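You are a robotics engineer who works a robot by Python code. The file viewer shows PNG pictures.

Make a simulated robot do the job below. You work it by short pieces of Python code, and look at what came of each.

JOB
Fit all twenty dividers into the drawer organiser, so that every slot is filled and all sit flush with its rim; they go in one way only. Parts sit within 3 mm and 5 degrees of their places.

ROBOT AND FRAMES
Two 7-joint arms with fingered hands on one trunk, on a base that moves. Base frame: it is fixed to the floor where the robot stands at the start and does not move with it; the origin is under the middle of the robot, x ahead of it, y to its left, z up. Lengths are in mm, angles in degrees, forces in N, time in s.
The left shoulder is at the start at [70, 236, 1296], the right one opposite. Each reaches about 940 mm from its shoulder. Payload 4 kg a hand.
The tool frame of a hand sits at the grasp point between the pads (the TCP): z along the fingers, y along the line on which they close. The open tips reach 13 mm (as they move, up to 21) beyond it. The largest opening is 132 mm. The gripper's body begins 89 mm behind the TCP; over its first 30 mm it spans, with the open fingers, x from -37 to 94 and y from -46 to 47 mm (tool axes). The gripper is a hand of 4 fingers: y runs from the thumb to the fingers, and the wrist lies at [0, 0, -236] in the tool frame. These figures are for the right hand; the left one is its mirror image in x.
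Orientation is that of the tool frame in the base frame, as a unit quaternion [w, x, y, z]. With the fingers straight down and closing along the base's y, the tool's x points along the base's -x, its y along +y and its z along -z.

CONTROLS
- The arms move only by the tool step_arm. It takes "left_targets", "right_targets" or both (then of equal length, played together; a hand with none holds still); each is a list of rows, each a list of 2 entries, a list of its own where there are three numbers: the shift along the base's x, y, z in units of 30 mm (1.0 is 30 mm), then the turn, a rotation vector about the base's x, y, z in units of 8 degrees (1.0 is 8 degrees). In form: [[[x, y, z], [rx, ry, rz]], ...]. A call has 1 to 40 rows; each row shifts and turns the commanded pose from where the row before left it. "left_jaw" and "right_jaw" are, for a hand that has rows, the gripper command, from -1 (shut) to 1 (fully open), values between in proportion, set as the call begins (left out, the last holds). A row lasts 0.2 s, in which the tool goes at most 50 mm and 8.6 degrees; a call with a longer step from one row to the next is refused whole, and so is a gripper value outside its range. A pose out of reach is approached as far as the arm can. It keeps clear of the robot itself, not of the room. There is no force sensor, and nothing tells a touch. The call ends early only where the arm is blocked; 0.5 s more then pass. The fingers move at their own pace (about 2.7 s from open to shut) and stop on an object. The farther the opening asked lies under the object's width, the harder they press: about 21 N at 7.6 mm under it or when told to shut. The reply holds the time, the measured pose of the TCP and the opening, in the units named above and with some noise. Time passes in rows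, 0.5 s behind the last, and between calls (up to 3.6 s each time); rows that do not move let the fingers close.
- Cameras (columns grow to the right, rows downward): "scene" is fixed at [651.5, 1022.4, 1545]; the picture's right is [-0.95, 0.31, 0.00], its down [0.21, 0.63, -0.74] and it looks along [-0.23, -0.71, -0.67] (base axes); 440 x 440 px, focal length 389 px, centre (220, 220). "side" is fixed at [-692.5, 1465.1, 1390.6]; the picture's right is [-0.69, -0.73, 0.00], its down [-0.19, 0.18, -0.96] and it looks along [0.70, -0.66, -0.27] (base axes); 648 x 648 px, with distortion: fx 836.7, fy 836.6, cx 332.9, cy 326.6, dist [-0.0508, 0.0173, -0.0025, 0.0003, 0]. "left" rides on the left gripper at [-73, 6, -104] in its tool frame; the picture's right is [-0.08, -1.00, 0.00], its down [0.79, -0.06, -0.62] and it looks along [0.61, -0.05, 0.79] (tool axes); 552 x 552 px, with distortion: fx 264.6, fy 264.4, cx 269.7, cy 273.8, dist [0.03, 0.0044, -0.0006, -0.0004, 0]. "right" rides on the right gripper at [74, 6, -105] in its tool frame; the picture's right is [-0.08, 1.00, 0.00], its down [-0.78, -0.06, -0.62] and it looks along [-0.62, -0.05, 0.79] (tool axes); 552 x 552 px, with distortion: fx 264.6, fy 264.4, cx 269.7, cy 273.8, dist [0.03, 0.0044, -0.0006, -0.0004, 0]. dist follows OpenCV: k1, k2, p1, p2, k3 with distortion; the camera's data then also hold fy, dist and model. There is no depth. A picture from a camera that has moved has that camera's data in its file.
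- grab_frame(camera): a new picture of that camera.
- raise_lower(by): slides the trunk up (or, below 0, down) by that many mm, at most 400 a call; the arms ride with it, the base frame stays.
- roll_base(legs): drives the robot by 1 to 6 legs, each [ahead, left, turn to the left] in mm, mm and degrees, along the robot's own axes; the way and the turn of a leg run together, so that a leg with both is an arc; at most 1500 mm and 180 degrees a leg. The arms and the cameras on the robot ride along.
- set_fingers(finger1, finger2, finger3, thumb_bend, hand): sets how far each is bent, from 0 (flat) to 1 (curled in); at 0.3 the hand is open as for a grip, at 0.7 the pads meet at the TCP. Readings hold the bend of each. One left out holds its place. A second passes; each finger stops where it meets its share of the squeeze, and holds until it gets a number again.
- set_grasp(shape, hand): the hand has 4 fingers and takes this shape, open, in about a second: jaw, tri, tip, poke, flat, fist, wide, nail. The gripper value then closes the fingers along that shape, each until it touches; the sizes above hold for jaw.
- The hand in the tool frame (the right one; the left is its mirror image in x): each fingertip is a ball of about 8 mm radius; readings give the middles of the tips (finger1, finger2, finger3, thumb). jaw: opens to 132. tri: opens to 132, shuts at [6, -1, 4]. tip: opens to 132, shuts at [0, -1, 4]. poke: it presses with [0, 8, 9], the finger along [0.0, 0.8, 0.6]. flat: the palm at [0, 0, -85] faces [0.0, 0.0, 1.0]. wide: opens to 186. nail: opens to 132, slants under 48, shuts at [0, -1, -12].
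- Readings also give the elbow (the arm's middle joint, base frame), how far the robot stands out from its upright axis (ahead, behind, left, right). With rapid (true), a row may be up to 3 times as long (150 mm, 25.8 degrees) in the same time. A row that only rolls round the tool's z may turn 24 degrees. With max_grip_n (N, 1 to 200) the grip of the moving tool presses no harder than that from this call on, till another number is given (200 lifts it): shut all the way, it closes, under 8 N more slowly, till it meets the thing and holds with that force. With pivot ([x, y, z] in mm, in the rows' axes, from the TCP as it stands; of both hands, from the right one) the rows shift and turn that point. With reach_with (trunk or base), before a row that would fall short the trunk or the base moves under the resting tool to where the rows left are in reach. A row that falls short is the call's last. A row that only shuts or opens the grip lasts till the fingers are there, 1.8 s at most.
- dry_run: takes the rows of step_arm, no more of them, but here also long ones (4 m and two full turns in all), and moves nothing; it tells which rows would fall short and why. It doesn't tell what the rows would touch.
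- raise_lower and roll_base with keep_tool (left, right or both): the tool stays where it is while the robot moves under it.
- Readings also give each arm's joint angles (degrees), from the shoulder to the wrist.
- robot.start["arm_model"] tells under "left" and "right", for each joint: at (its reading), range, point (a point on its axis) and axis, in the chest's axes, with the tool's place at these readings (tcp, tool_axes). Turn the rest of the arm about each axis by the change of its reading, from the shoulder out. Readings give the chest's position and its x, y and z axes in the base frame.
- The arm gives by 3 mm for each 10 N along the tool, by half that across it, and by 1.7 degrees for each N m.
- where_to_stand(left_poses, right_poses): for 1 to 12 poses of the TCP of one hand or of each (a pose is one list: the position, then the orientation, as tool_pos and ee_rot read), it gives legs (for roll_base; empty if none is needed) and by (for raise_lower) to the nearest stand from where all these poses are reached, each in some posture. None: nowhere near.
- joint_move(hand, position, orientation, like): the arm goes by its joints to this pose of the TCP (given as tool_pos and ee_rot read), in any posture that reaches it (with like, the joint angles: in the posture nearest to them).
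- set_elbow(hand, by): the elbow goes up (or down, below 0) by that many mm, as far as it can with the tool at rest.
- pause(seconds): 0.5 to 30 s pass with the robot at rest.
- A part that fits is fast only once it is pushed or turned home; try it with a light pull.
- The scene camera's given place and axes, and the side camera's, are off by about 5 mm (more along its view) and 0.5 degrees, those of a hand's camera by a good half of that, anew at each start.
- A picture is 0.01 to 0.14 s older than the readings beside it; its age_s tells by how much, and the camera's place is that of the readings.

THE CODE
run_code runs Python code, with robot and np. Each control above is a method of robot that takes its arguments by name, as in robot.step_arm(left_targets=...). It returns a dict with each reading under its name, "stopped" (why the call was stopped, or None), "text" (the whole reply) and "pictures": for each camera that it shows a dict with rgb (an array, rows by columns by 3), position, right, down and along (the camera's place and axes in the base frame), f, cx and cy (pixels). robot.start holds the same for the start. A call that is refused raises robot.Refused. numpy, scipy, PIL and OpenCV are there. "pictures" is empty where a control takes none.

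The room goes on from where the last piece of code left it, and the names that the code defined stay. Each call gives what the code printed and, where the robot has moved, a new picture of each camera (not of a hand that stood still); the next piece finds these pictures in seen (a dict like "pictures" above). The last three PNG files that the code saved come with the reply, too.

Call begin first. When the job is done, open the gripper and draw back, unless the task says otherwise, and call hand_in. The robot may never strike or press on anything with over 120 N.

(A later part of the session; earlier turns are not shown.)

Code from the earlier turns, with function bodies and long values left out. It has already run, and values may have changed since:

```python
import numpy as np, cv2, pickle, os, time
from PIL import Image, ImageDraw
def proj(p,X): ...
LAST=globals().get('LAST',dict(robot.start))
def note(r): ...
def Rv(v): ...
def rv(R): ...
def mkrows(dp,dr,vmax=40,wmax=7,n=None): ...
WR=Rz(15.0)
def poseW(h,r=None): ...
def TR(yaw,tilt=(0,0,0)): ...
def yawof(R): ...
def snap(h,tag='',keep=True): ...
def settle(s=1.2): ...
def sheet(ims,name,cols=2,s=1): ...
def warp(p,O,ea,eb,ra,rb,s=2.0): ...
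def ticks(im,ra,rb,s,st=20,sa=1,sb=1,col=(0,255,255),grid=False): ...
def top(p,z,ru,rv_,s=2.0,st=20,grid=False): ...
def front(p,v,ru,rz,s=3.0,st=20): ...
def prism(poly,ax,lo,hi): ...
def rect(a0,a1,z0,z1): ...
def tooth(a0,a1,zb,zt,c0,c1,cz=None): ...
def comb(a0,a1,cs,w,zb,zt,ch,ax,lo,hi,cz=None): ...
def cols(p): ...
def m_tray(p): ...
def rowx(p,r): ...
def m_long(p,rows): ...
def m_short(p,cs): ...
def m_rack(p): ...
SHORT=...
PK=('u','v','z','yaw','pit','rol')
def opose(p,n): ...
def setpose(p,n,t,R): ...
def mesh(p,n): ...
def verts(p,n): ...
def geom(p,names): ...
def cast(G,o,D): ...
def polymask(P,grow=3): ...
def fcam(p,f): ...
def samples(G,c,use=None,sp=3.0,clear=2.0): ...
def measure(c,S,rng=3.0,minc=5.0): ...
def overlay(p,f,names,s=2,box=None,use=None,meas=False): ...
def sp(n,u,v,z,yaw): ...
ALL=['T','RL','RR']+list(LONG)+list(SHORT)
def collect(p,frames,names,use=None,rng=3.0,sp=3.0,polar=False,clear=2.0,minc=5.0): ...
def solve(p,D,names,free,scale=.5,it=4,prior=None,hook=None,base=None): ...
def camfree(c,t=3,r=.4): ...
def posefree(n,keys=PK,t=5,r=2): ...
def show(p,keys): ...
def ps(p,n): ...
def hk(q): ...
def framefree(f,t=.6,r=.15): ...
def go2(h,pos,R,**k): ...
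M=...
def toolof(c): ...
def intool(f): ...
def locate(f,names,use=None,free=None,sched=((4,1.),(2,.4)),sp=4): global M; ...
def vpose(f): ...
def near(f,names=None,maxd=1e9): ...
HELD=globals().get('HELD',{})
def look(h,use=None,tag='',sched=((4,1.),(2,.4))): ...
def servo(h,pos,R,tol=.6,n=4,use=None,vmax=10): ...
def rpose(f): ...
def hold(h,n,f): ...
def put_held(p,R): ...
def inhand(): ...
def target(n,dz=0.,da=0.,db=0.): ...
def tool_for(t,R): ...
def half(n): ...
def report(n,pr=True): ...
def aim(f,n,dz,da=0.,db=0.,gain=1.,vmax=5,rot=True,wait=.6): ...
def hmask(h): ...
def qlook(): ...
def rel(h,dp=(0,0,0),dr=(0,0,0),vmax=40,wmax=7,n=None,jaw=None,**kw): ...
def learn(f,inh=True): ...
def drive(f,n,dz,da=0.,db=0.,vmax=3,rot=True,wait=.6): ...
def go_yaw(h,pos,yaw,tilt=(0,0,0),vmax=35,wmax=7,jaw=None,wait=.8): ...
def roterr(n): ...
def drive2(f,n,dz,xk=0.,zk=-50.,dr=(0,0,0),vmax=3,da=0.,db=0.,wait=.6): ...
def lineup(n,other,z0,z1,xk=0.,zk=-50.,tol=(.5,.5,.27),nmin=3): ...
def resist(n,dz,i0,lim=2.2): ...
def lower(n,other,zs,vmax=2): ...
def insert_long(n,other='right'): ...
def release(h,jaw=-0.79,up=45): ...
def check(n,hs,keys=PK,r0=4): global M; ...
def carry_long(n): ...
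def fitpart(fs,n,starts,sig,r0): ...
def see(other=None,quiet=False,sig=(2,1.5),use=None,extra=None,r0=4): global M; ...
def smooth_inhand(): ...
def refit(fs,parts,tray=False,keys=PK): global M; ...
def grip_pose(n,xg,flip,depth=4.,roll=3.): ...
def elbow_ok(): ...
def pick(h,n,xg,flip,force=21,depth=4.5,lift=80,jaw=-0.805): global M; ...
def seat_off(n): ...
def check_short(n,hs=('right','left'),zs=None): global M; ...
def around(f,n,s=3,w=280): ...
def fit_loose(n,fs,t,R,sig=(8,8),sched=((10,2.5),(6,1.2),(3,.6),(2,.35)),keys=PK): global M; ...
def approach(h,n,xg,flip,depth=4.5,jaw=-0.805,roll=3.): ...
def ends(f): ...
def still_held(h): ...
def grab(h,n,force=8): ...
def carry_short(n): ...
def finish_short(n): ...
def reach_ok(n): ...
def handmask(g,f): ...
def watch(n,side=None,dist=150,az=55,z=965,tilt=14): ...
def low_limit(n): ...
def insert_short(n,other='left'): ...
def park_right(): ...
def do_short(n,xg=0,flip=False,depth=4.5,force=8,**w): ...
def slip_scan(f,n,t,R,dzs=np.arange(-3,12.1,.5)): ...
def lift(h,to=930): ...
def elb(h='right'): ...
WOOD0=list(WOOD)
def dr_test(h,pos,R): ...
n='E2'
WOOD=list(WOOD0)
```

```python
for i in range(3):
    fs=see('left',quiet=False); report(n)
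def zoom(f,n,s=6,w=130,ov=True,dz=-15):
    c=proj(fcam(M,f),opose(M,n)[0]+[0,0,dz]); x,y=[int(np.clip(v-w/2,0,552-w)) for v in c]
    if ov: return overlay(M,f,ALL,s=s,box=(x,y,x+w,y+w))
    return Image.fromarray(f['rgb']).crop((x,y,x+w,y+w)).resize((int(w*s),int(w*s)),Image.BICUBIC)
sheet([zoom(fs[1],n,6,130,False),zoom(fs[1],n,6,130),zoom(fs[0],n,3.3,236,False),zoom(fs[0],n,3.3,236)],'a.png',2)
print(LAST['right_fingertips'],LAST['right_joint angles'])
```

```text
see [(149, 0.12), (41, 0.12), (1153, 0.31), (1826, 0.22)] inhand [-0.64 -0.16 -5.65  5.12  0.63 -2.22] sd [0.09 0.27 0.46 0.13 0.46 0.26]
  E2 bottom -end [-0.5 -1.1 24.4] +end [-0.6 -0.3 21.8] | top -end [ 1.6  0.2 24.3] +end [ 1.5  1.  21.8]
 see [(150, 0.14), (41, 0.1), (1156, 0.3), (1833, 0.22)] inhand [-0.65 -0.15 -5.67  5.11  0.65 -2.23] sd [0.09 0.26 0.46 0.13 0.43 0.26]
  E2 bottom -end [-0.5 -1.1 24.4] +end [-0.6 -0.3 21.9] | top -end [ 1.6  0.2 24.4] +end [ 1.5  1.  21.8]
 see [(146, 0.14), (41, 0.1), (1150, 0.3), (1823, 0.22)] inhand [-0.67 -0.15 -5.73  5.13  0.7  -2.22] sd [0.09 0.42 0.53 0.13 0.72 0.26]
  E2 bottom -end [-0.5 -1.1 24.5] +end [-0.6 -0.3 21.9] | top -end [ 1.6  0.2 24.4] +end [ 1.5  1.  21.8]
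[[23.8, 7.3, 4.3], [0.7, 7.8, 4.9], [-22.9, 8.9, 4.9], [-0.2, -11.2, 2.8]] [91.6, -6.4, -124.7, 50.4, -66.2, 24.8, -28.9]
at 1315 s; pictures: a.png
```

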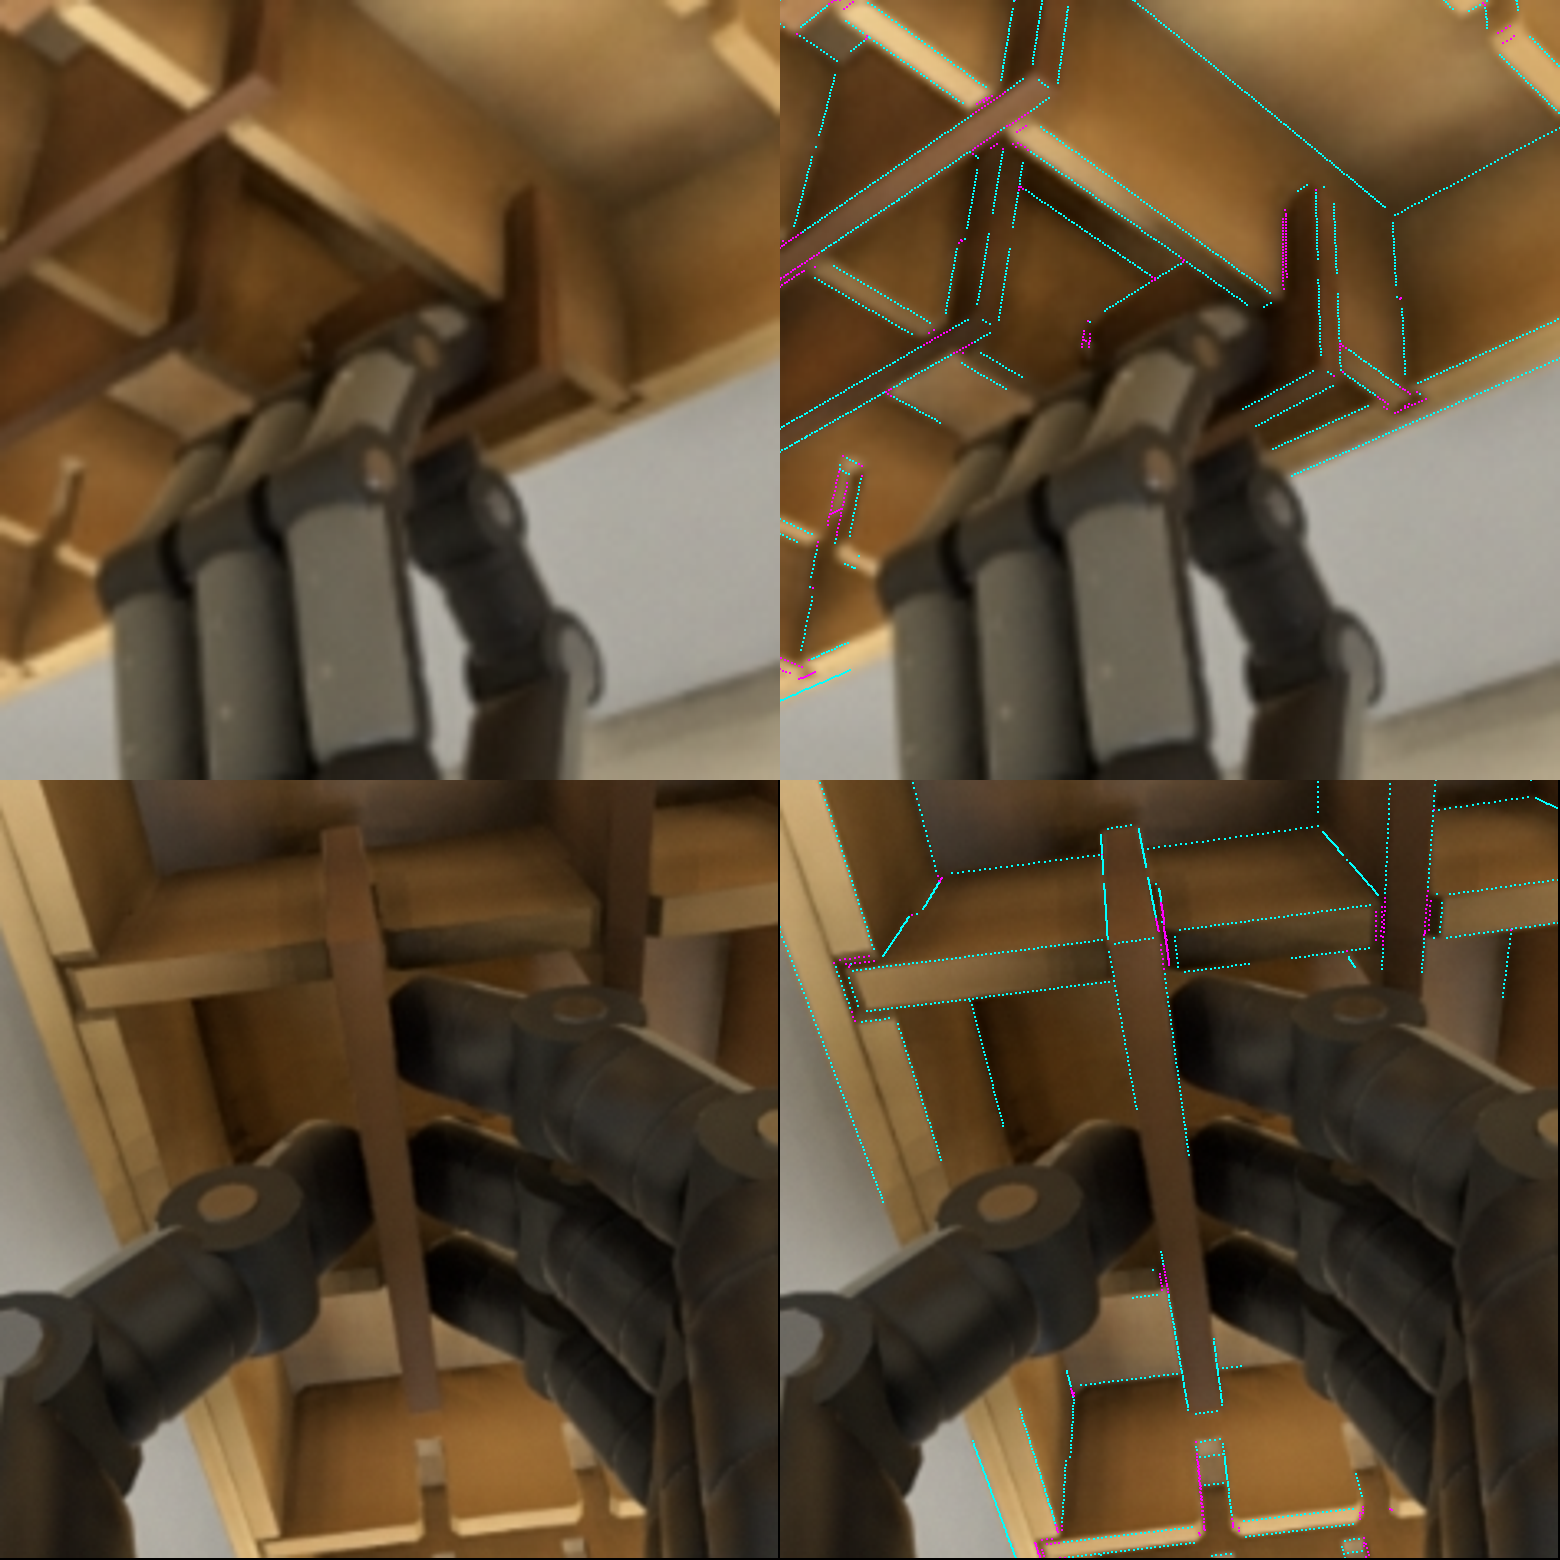

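```python
p,R=vpose(fs[0]); print('tool tilt',rv(R@TR(91).T),rv(poseW('right')[1]@TR(91).T),'roterr',roterr(n))
def turn_about(h,f,piv,dr,dp=(0,0,0),vmax=1.):
    p,R=vpose(f); d=piv+Rv(dr)@(p-piv)-p+np.asarray(dp,float)
    rel(h,d,dr,vmax=vmax,wmax=.7); settle(.6); return d
e=roterr(n); dr=np.array([e[0]*.8,e[1]*.4,0])
print(turn_about('right',fs[0],opose(M,n)[0]-[0,0,30],dr))
fs=see('left'); report(n)
```

```text
tool tilt [-1.85  3.58 -1.51] [-1.95  3.42 -1.53] roterr [ 2.46  1.52 -0.8 ]
[ 0.26 -0.83 -0.04]
 see [(135, 0.2), (42, 0.1), (1165, 0.32), (1833, 0.21)] inhand [-0.97 -0.27 -5.53  4.34  0.86 -1.83] sd [0.1  0.48 0.55 0.15 0.82 0.3 ]
  E2 bottom -end [ 0.3 -0.3 21.8] +end [ 0.3  0.  21.5] | top -end [ 0.6 -0.3 21.8] +end [ 0.6  0.1 21.5]
at 1316 s; pictures: scene, side
```

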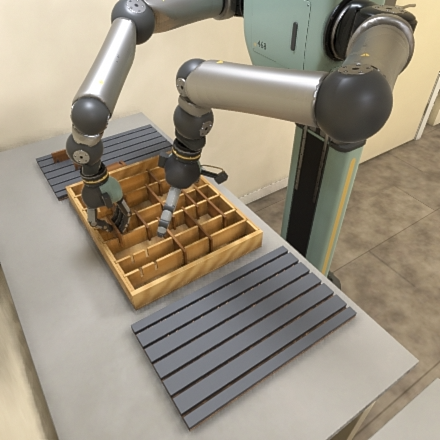

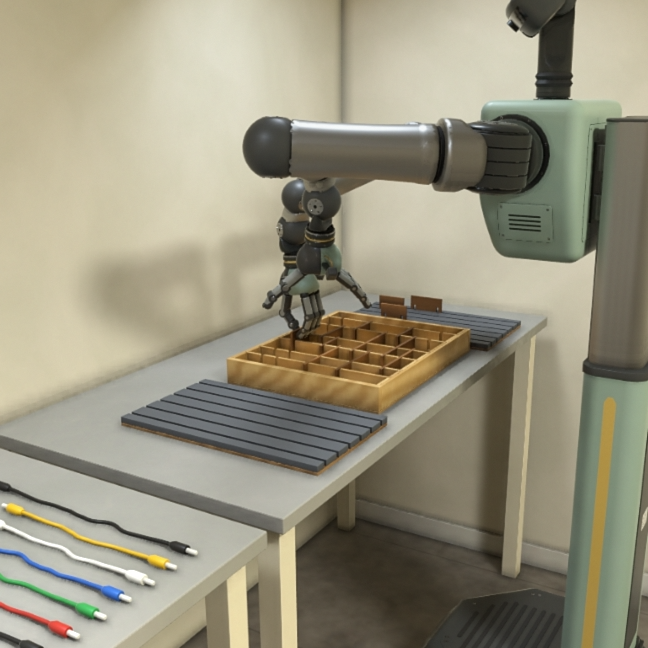

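```python
def let_go(n,h='right'):
    release(h,jaw=-.8); fs=check_short(n); sheet([around(f,n,3) for f in fs],'a.png',2)
let_go(n)
```

```text
from 0 -> 0.3 score 43 [(101, 0.13), (67, 0.12)]
  from 10.8 -> 10.5 score 14 [(102, 0.24), (44, 0.4)]
  from 21.7 -> 21.8 score 10 [(102, 0.32), (51, 0.95)]
  E2 bottom -end [-0.1 -0.3  0.2] +end [-0.1  0.1  0.3] | top -end [-0.2 -0.1  0.2] +end [-0.2  0.4  0.3]
at 1322 s; pictures: scene, right, side, a.png
```

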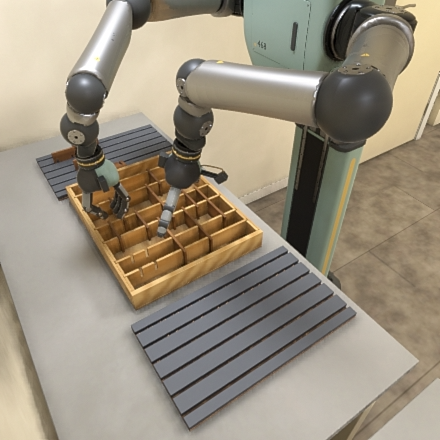

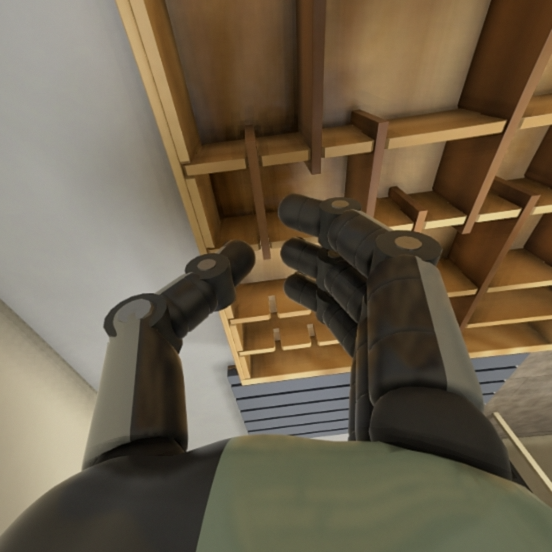

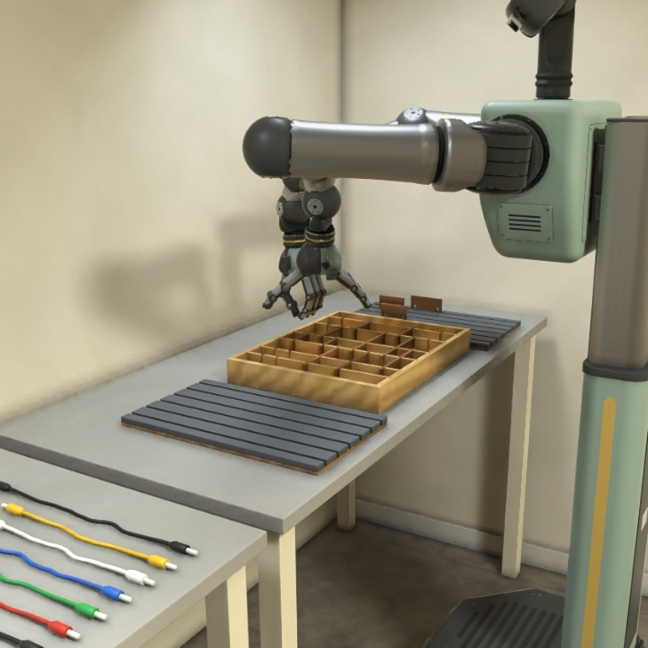

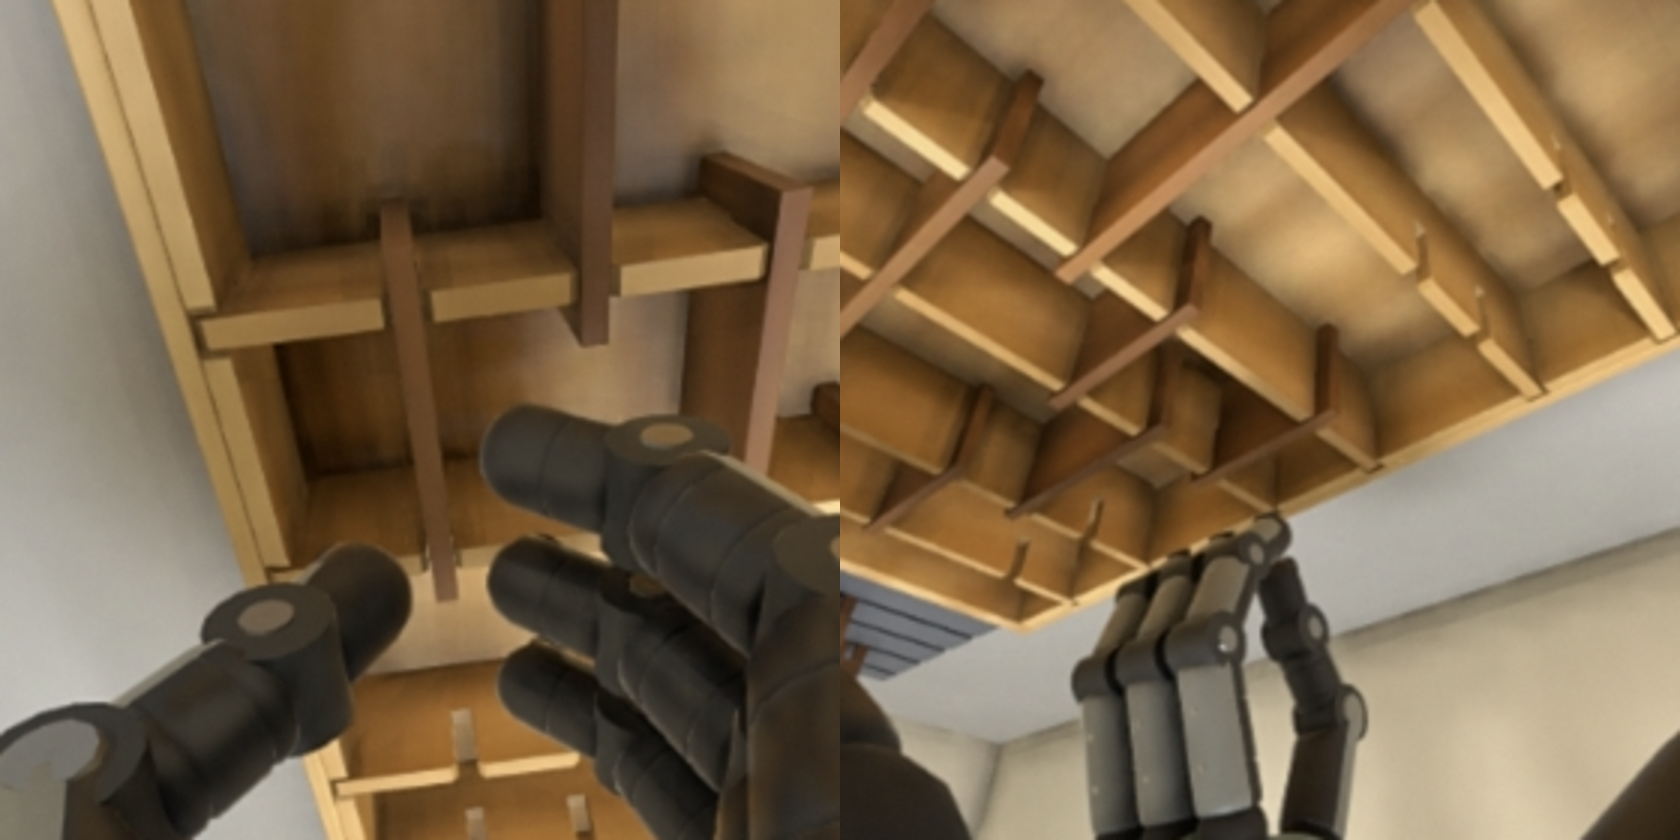

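```python
open('lib19.py','w').write('''
_see0=globals().get('_see0',see); _posefree0=globals().get('_posefree0',posefree)
PITCH={}
def posefree(n,keys=PK,t=5,r=2):
    d=_posefree0(n,keys,t,r)
    if HELD.get('n')==n and n in PITCH and n+'.pit' in d: d[n+'.pit']=.35
    return d
def see(*a,**k):
    n=HELD['n']
    if n in PITCH:
        ih=inhand(); piv=np.array([0,0,5.]); Q=Rv([0,PITCH[n]-ih[4],0]); HELD['R']=Q@HELD['R']; HELD['t']=piv+Q@(HELD['t']-piv)
    return _see0(*a,**k)
def fetch(n,xg=0,flip=False,depth=5.5,force=10,h='right'):
    global WOOD
    WOOD=WOOD0+['RR']
    try:
        approach(h,n,xg,flip,depth); grab(h,n,force); PITCH[n]=inhand()[4]; return lift(h)
    finally: WOOD=list(WOOD0)
''')
exec(open('lib19.py').read())
n='F2'
park_right(); watch(n,side=-1,dist=170,az=50); print(poseW('left')[0]); reach_ok(n)
fs=fetch(n)
sheet([overlay(M,fs[0],ALL,s=1.6)],'a.png',1)
```

```text
[605.4   11.09 964.1 ]
 at grip [-0.33  0.16 -1.09] [ 0.06 -0.23  0.09] 13.8 fit 599 0.15
 gripped 1.9 [-0.02  0.46 -6.64  3.23  0.25  0.12]
 lift 869.5 slip -0.5 score 337 23
 lift 872 slip -0.5 score 350 25
 lift 890 slip 0.0 score 242 26
 lift 930 slip 0.0 score 278 28
 see [(141, 0.11), (622, 0.09)] inhand [ 0.08 -0.09 -6.73  3.06  0.06  0.91] sd [0.35 0.15 0.51 0.11 0.3  0.23]
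at 1353 s; pictures: scene, right, left, side, a.png
```

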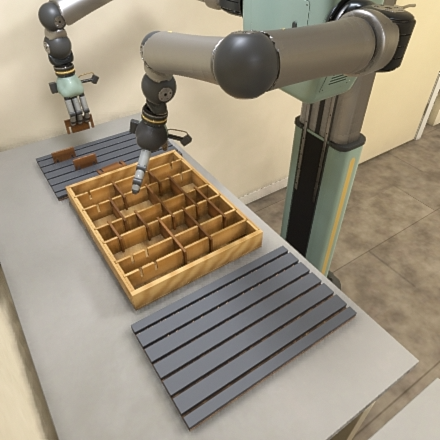

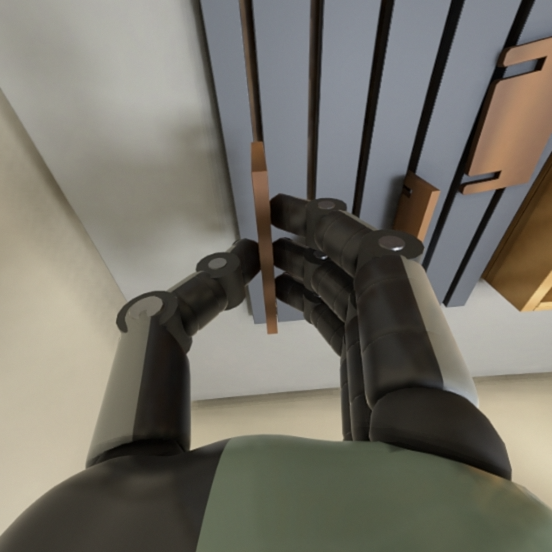

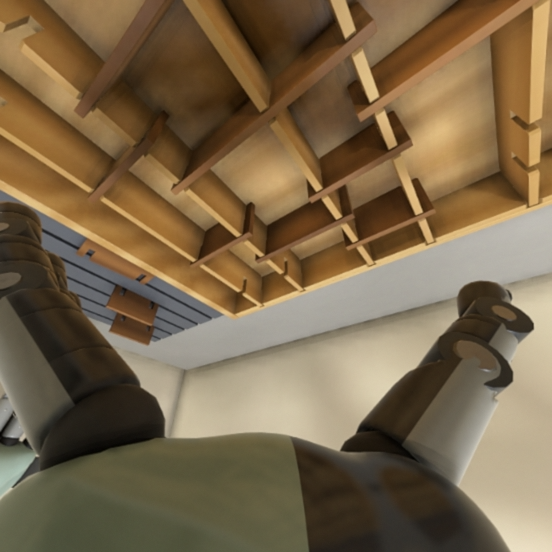

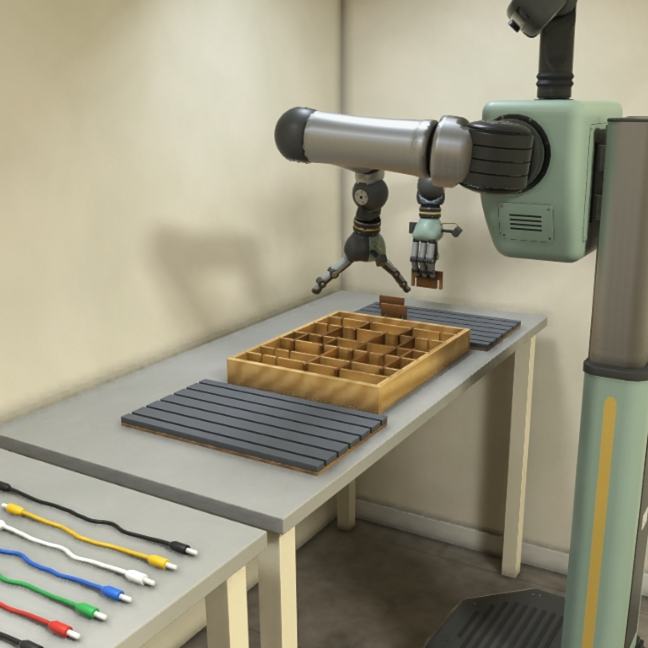

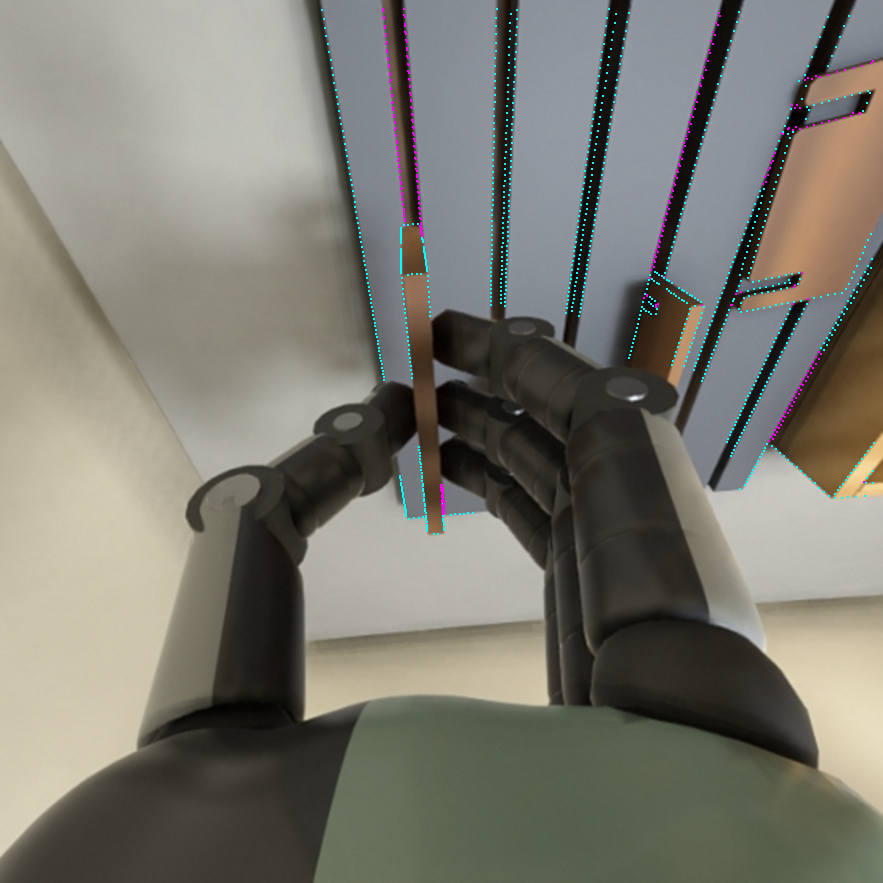

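```python
def low_limit(n,r=11.3):
    c=np.array([M['c%d'%i] for i in SHORT[n]]); c=c-(c.max()+c.min())/2; lim=9.
    for x in(-23,0,23):
        P=HELD['R'].T@(np.array([x,10,5.3])-HELD['t']); d=np.maximum(0,np.abs(c-P[0])-3).min()
        if d<r-1: lim=max(lim,-P[2]+min(10.7,np.sqrt(r*r-d*d)))
    return lim
print(low_limit(n))
carry_short(n); finish_short(n)
```

```text
19.55882225545821
 see [(156, 0.23), (83, 0.26), (1285, 0.23), (1784, 0.28)] inhand [-0.13 -0.13 -6.5   3.89  0.34  0.47] sd [0.12 0.19 0.3  0.11 0.25 0.41]
  F2 bottom -end [-0.1 -0.4 85.6] +end [-0.1 -0.3 85. ] | top -end [ 0.3  0.3 85.6] +end [ 0.3  0.3 85. ]
 lined up after 2 fit [(119, 0.29), (76, 0.1), (1223, 0.23), (1721, 0.28)] inhand [ 0.15 -0.46 -6.51  3.85  0.11  1.09] rot [-0.39 -0.31 -0.25]
  F2 bottom -end [ 0.   0.7 59.4] +end [ 0.   1.  59.9] | top -end [-0.3  0.4 59.4] +end [-0.3  0.7 59.8]
  F2 bottom -end [-0.9 -0.3 41.4] +end [-0.9  0.1 41.9] | top -end [-1.2 -0.9 41.4] +end [-1.2 -0.5 41.9]
  F2 bottom -end [-0.4 -0.2 32.6] +end [-0.4  1.1 31.6] | top -end [ 0.3 -0.9 32.6] +end [ 0.3  0.4 31.6]
 limit 20.8
  F2 bottom -end [-0.6 -0.2 21.4] +end [-0.7  0.8 20.3] | top -end [ 0.2 -1.  21.4] +end [ 0.2 -0.  20.3]
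  from 0 -> 0.2 score 53 [(98, 0.17), (70, 0.09)]
  from 10.4 -> 9.9 score 19 [(100, 0.21), (49, 0.42)]
  from 20.8 -> 20.8 score 15 [(95, 0.2), (51, 0.48)]
  F2 bottom -end [-0.2 -0.1  0.2] +end [-0.2  0.   0.2] | top -end [-0.2 -0.   0.2] +end [-0.2  0.1  0.2]
at 1376 s; pictures: scene, right, side, a.png
```

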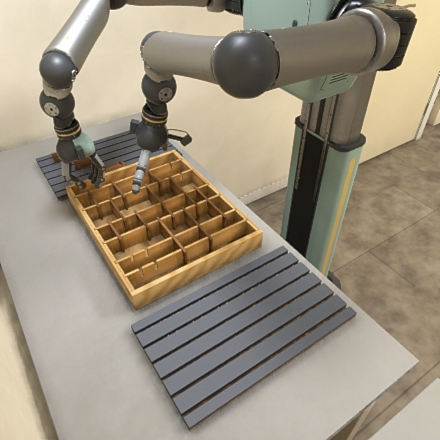

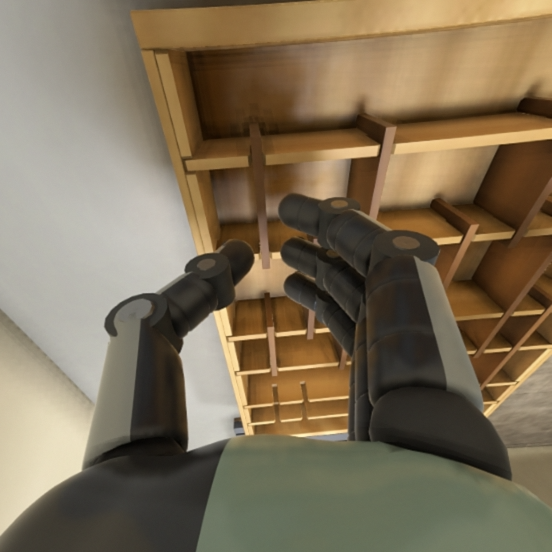

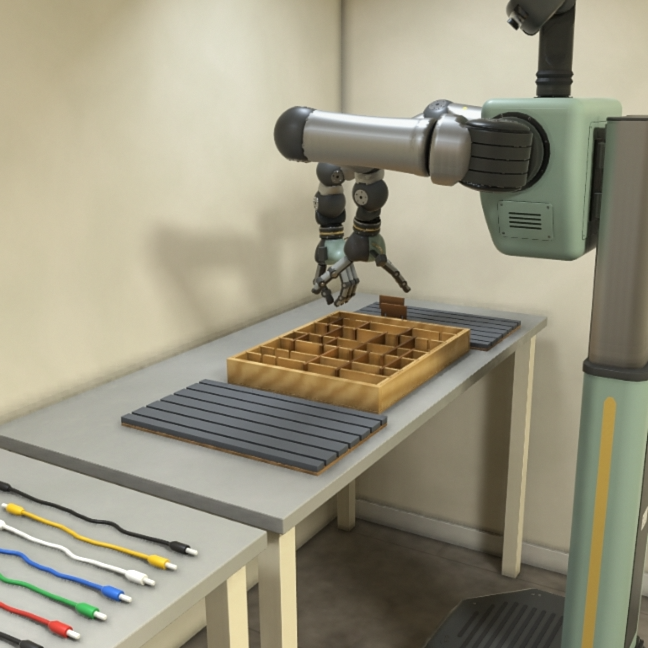

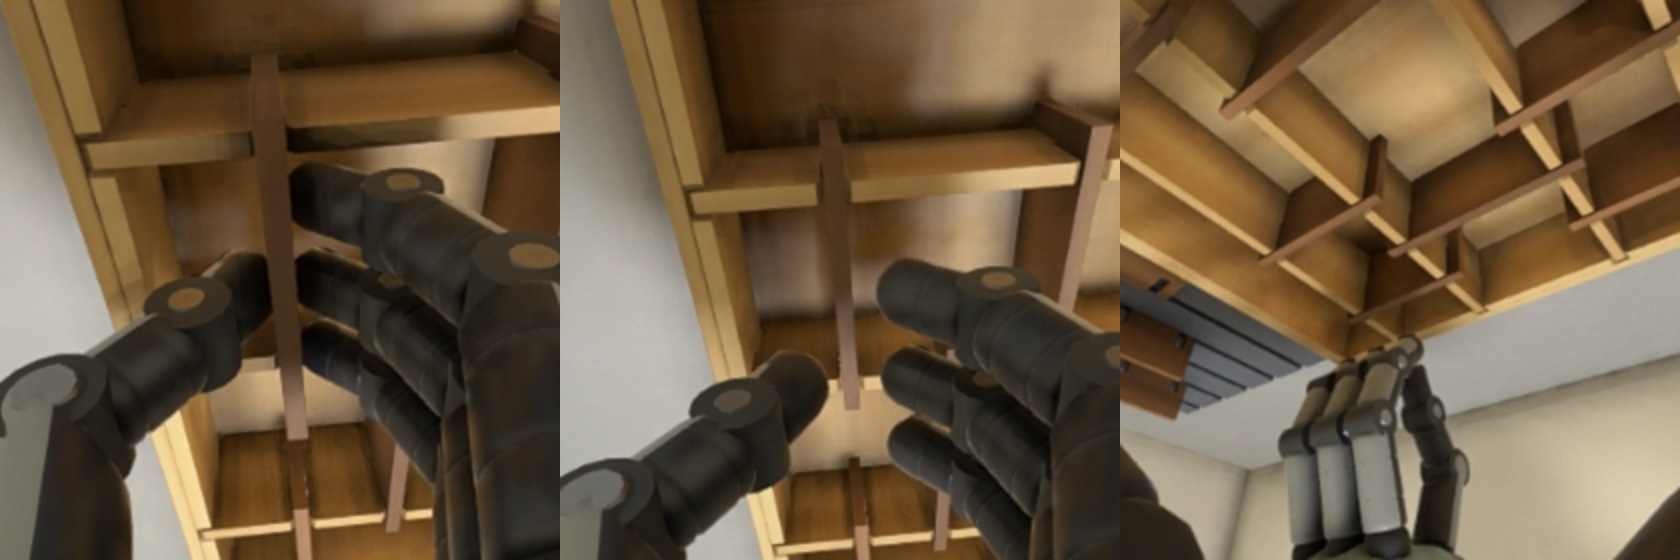

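```python
park_right()
note(robot.roll_base(legs=[[0,0,20]])); settle(.8)
print(LAST['robot x, y, heading'],poseW('right')[0],poseW('left')[0],elb(),elb('left'))
n='E3'
park_right()
for az in (45,):
    t=target(n)[0]; d=np.array([-np.sin(np.radians(az)),np.cos(np.radians(az)),0]); pos=t+d*170; pos[2]=965
    p,R0=poseW('left'); R=TR(90+az,np.cross([0,0,1],d)*14)
    print(robot.dry_run(left_targets=mkrows(WR@(pos-p),WR@rv(R@R0.T),n=6))['text'][:300])
for k in('C3','E3'): print(k,'pick',dr_test('right',*grip_pose(k,0,False,6.)))
```

```text
[94.1, 99.7, 35.3] [664.35 -80.7  937.4 ] [595.68 183.06 963.8 ] [ 552.17 -323.95 1342.6 ] [ 416.93  465.66 1327.5 ]
every row is in reach
left fingertips at the last pose, as now bent (base frame): [[437.0, 383.0, 973.0], [457.0, 372.0, 977.0], [475.0, 360.0, 984.0], [558.0, 550.0, 981.0]]
C3 pick every row is in reach
right fingertips at the last pose, as now bent (base frame): [[722.0, -123.0, 844.0], [744.0, -116.0, 843.0], [766.0, -109.0, 843.0], [753.0, -145.0, 843.0]]
E3 pick every row is in reach
right fingertips at the last pose, as now bent (base frame): [[788.0, -187.0, 844.0], [810.0, -180.0, 843.0], [832.0, -173.0, 843.0], [819.0, -209.0, 843.0]]
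at 1384 s; pictures: scene, right, left, side
```

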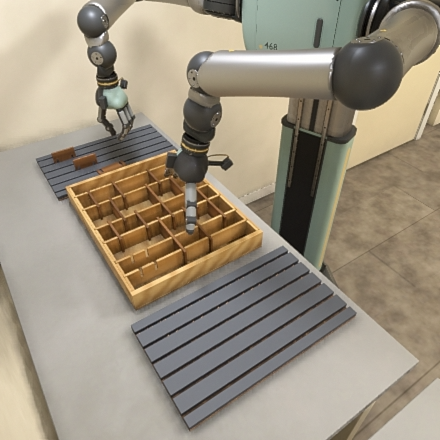

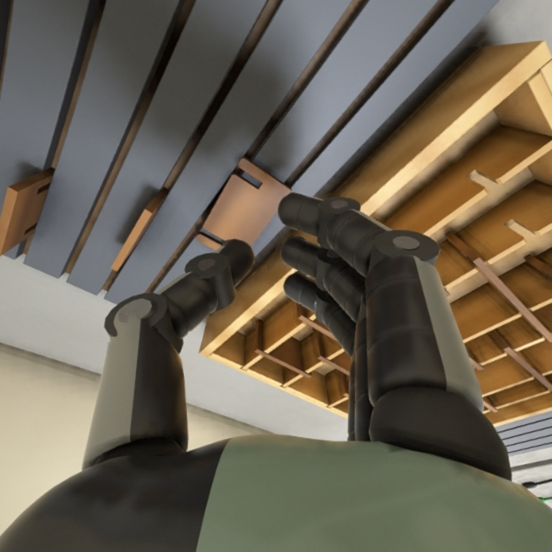

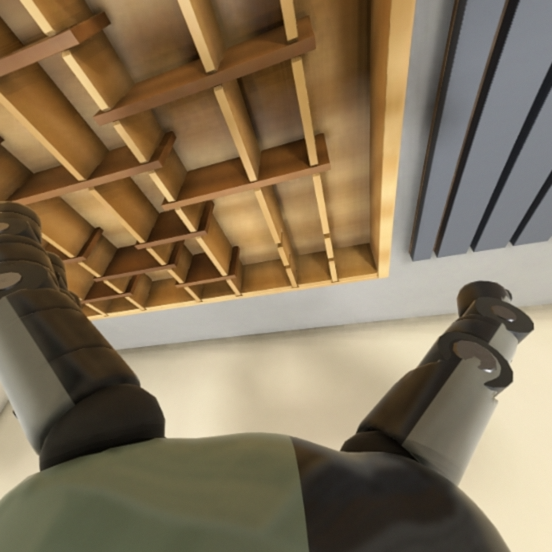

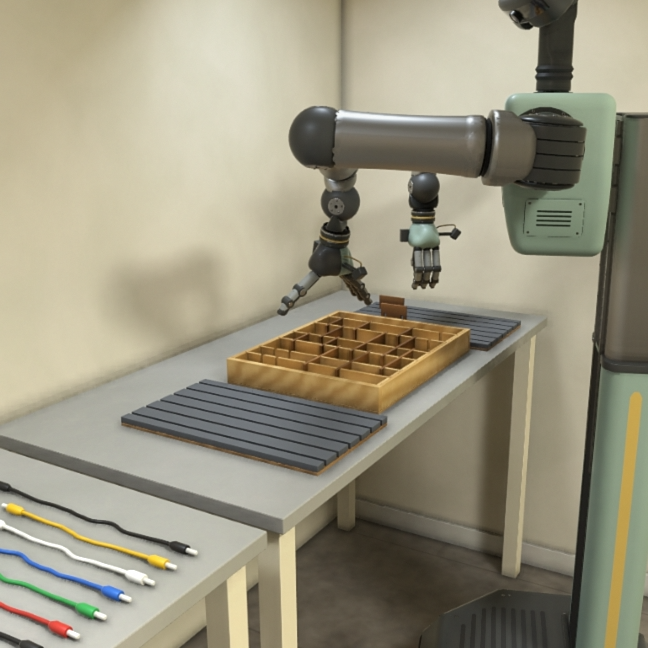

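```python
watch(n,side=-1,dist=170,az=45); print(poseW('left')[0]); reach_ok(n)
fs=fetch(n,depth=4.8); print(elb())
sheet([overlay(M,fs[0],ALL,s=1.6)],'a.png',1)
```

```text
[610.75 310.4  965.  ]
 at grip [-1.13  0.09  0.09] [ 0.02 -0.24  0.25] 11.8 fit 635 0.23
 gripped 0.9 [-1.11  0.1  -4.75  3.25  0.24  0.24]
 lift 869.5 slip -0.5 score 278 22
 lift 872 slip -0.5 score 276 22
 lift 890 slip -0.5 score 259 25
 lift 930 slip -0.5 score 264 21
 see [(130, 0.16), (675, 0.15)] inhand [-1.2  -0.06 -4.52  3.13  0.17  0.4 ] sd [0.35 0.16 0.62 0.15 0.34 0.24]
[ 453.05 -421.11 1296.9 ]
at 1411 s; pictures: scene, right, left, side, a.png
```

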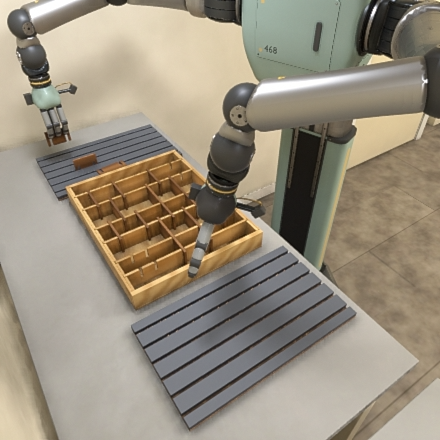

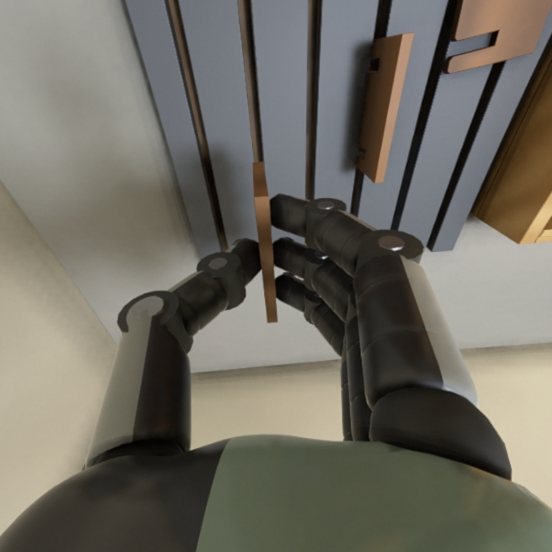

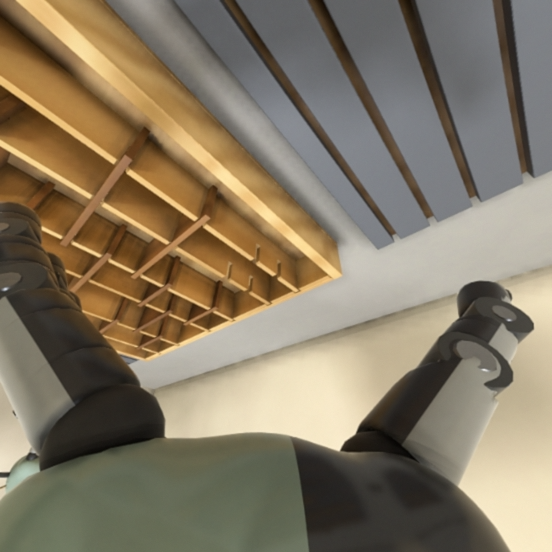

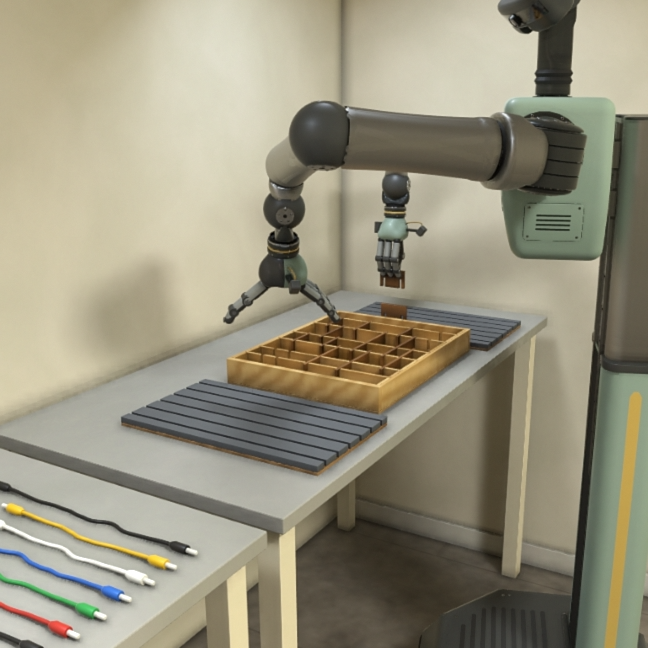

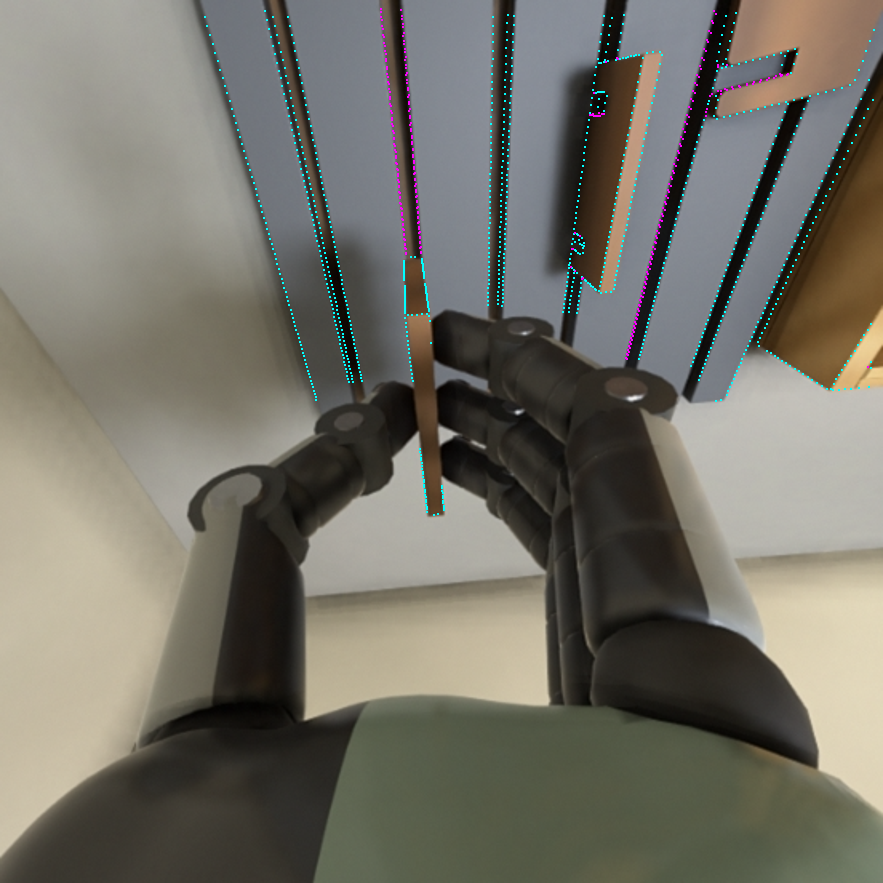

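```python
print(low_limit(n))
carry_short(n); finish_short(n)
```

```text
20.034188912711933
 see [(127, 0.15), (66, 0.3), (780, 0.18), (1304, 0.17)] inhand [-1.14  0.11 -5.49  4.05  1.47 -0.33] sd [0.15 0.25 0.41 0.14 0.29 0.32]
  E3 bottom -end [ 0.6 -2.4 87.1] +end [ 0.6 -2.2 85.8] | top -end [ 1.9 -1.3 87.1] +end [ 1.9 -1.1 85.8]
 lined up after 4 fit [(98, 0.16), (61, 0.13), (763, 0.21), (1235, 0.18)] inhand [-1.06  0.25 -4.99  4.72  0.3   0.19] rot [-0.24 -0.06  0.33]
  E3 bottom -end [-0.2  0.6 59.4] +end [-0.2  0.3 59.6] | top -end [-0.4  0.6 59.4] +end [-0.4  0.3 59.6]
  E3 bottom -end [-0.9  0.5 42.2] +end [-0.9  0.4 42.5] | top -end [-1.2  0.2 42.2] +end [-1.2  0.1 42.5]
  E3 bottom -end [-0.1  0.  30.5] +end [-0.1  0.3 30.7] | top -end [-0.4  1.  30.5] +end [-0.4  1.2 30.7]
 limit 20.2
  E3 bottom -end [ 0.6  0.4 20.6] +end [ 0.6  0.8 20.9] | top -end [ 0.3  0.2 20.6] +end [ 0.3  0.5 20.9]
  from 0 -> 0.2 score 32 [(159, 0.11), (55, 0.11)]
  from 10.4 -> 9.8 score 8 [(94, 0.25), (46, 1.36)]
  from 20.7 -> 20.9 score 4 [(85, 0.53), (43, 1.04)]
  E3 bottom -end [ 0.2 -0.2  0.1] +end [ 0.2 -0.1  0.2] | top -end [0.2 0.3 0.1] +end [0.2 0.4 0.2]
at 1439 s; pictures: scene, right, side, a.png
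```

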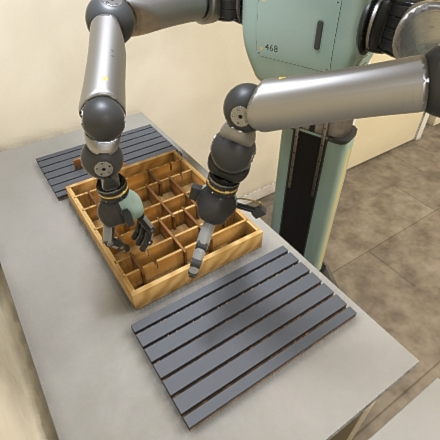

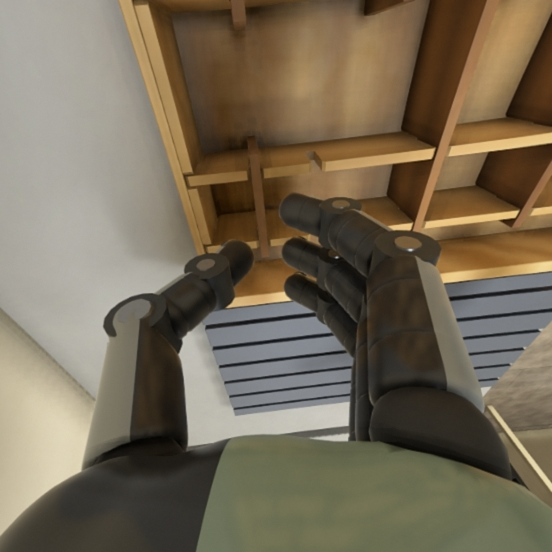

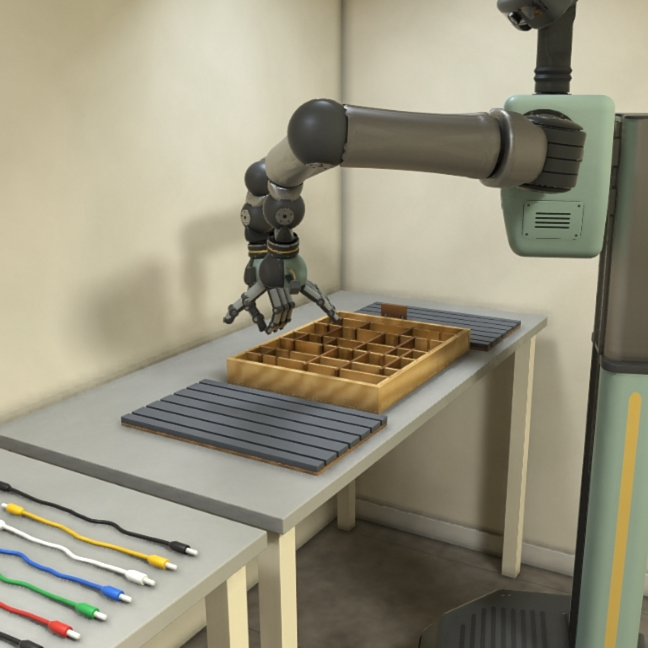

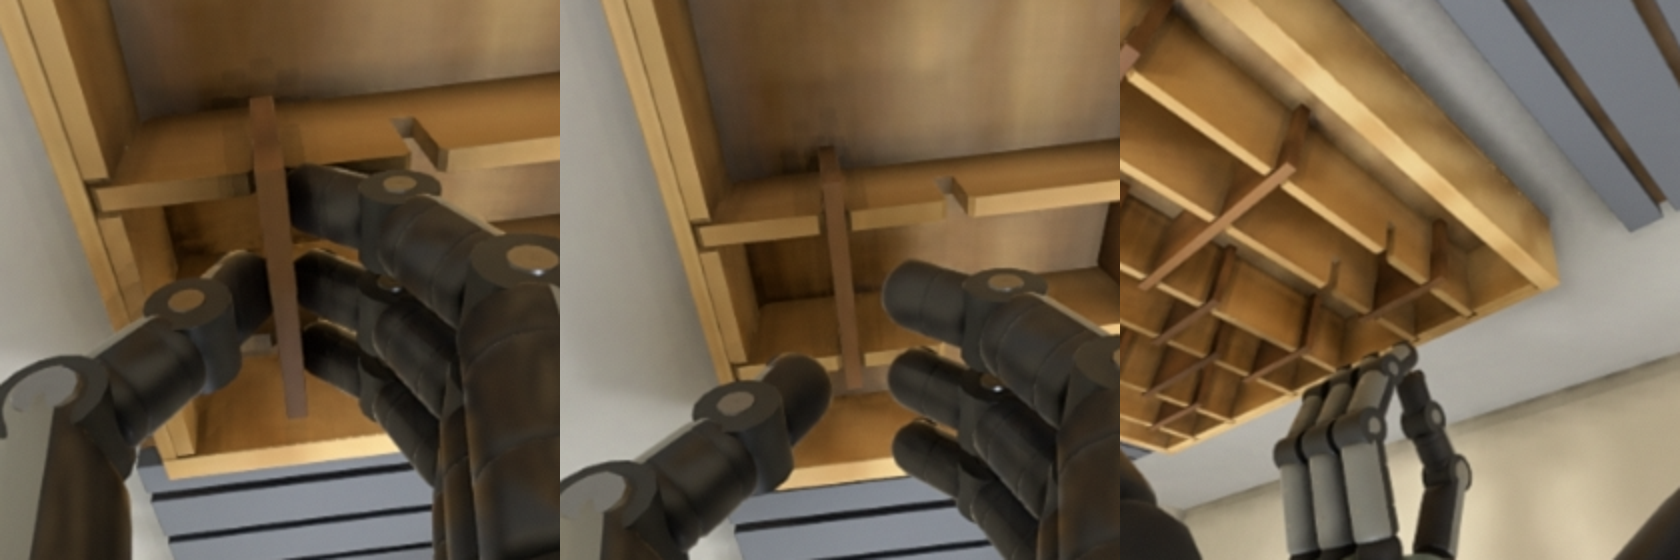

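```python
n='C3'
park_right(); watch(n,side=-1,dist=168,az=45); print(poseW('left')[0]); reach_ok(n)
fs=fetch(n,depth=4.8); print(elb(),low_limit(n))
carry_short(n); finish_short(n)
```

```text
[574.86 309.77 964.3 ]
 at grip [-0.67  0.83 -0.56] [-0.28  0.06 -0.06] 13.8 fit 797 0.22
 gripped 0.1 [-0.63 -0.63 -5.33  2.84 -0.05 -0.09]
 lift 869.5 slip 0.0 score 228 22
 lift 872 slip 0.0 score 234 24
 lift 890 slip -0.5 score 274 20
 lift 930 slip -0.5 score 274 16
 see [(119, 0.24), (984, 0.17)] inhand [-0.75  0.38 -5.43  3.83 -0.05 -0.72] sd [0.33 0.14 0.56 0.15 0.33 0.54]
[ 427.4  -431.42 1297.4 ] 20.795892321532556
Traceback (most recent call last):
  File "code104", line 4, in <module>
    carry_short(n); finish_short(n)
    ~~~~~~~~~~~^^^
RuntimeError: lost the part [[ 23.3   1.9   2.7]
 [  0.    7.3   6. ]
 [-23.1   2.9   2.6]
 [  0.   -6.4   2.6]]
at 1479 s; pictures: scene, right, left, side
```

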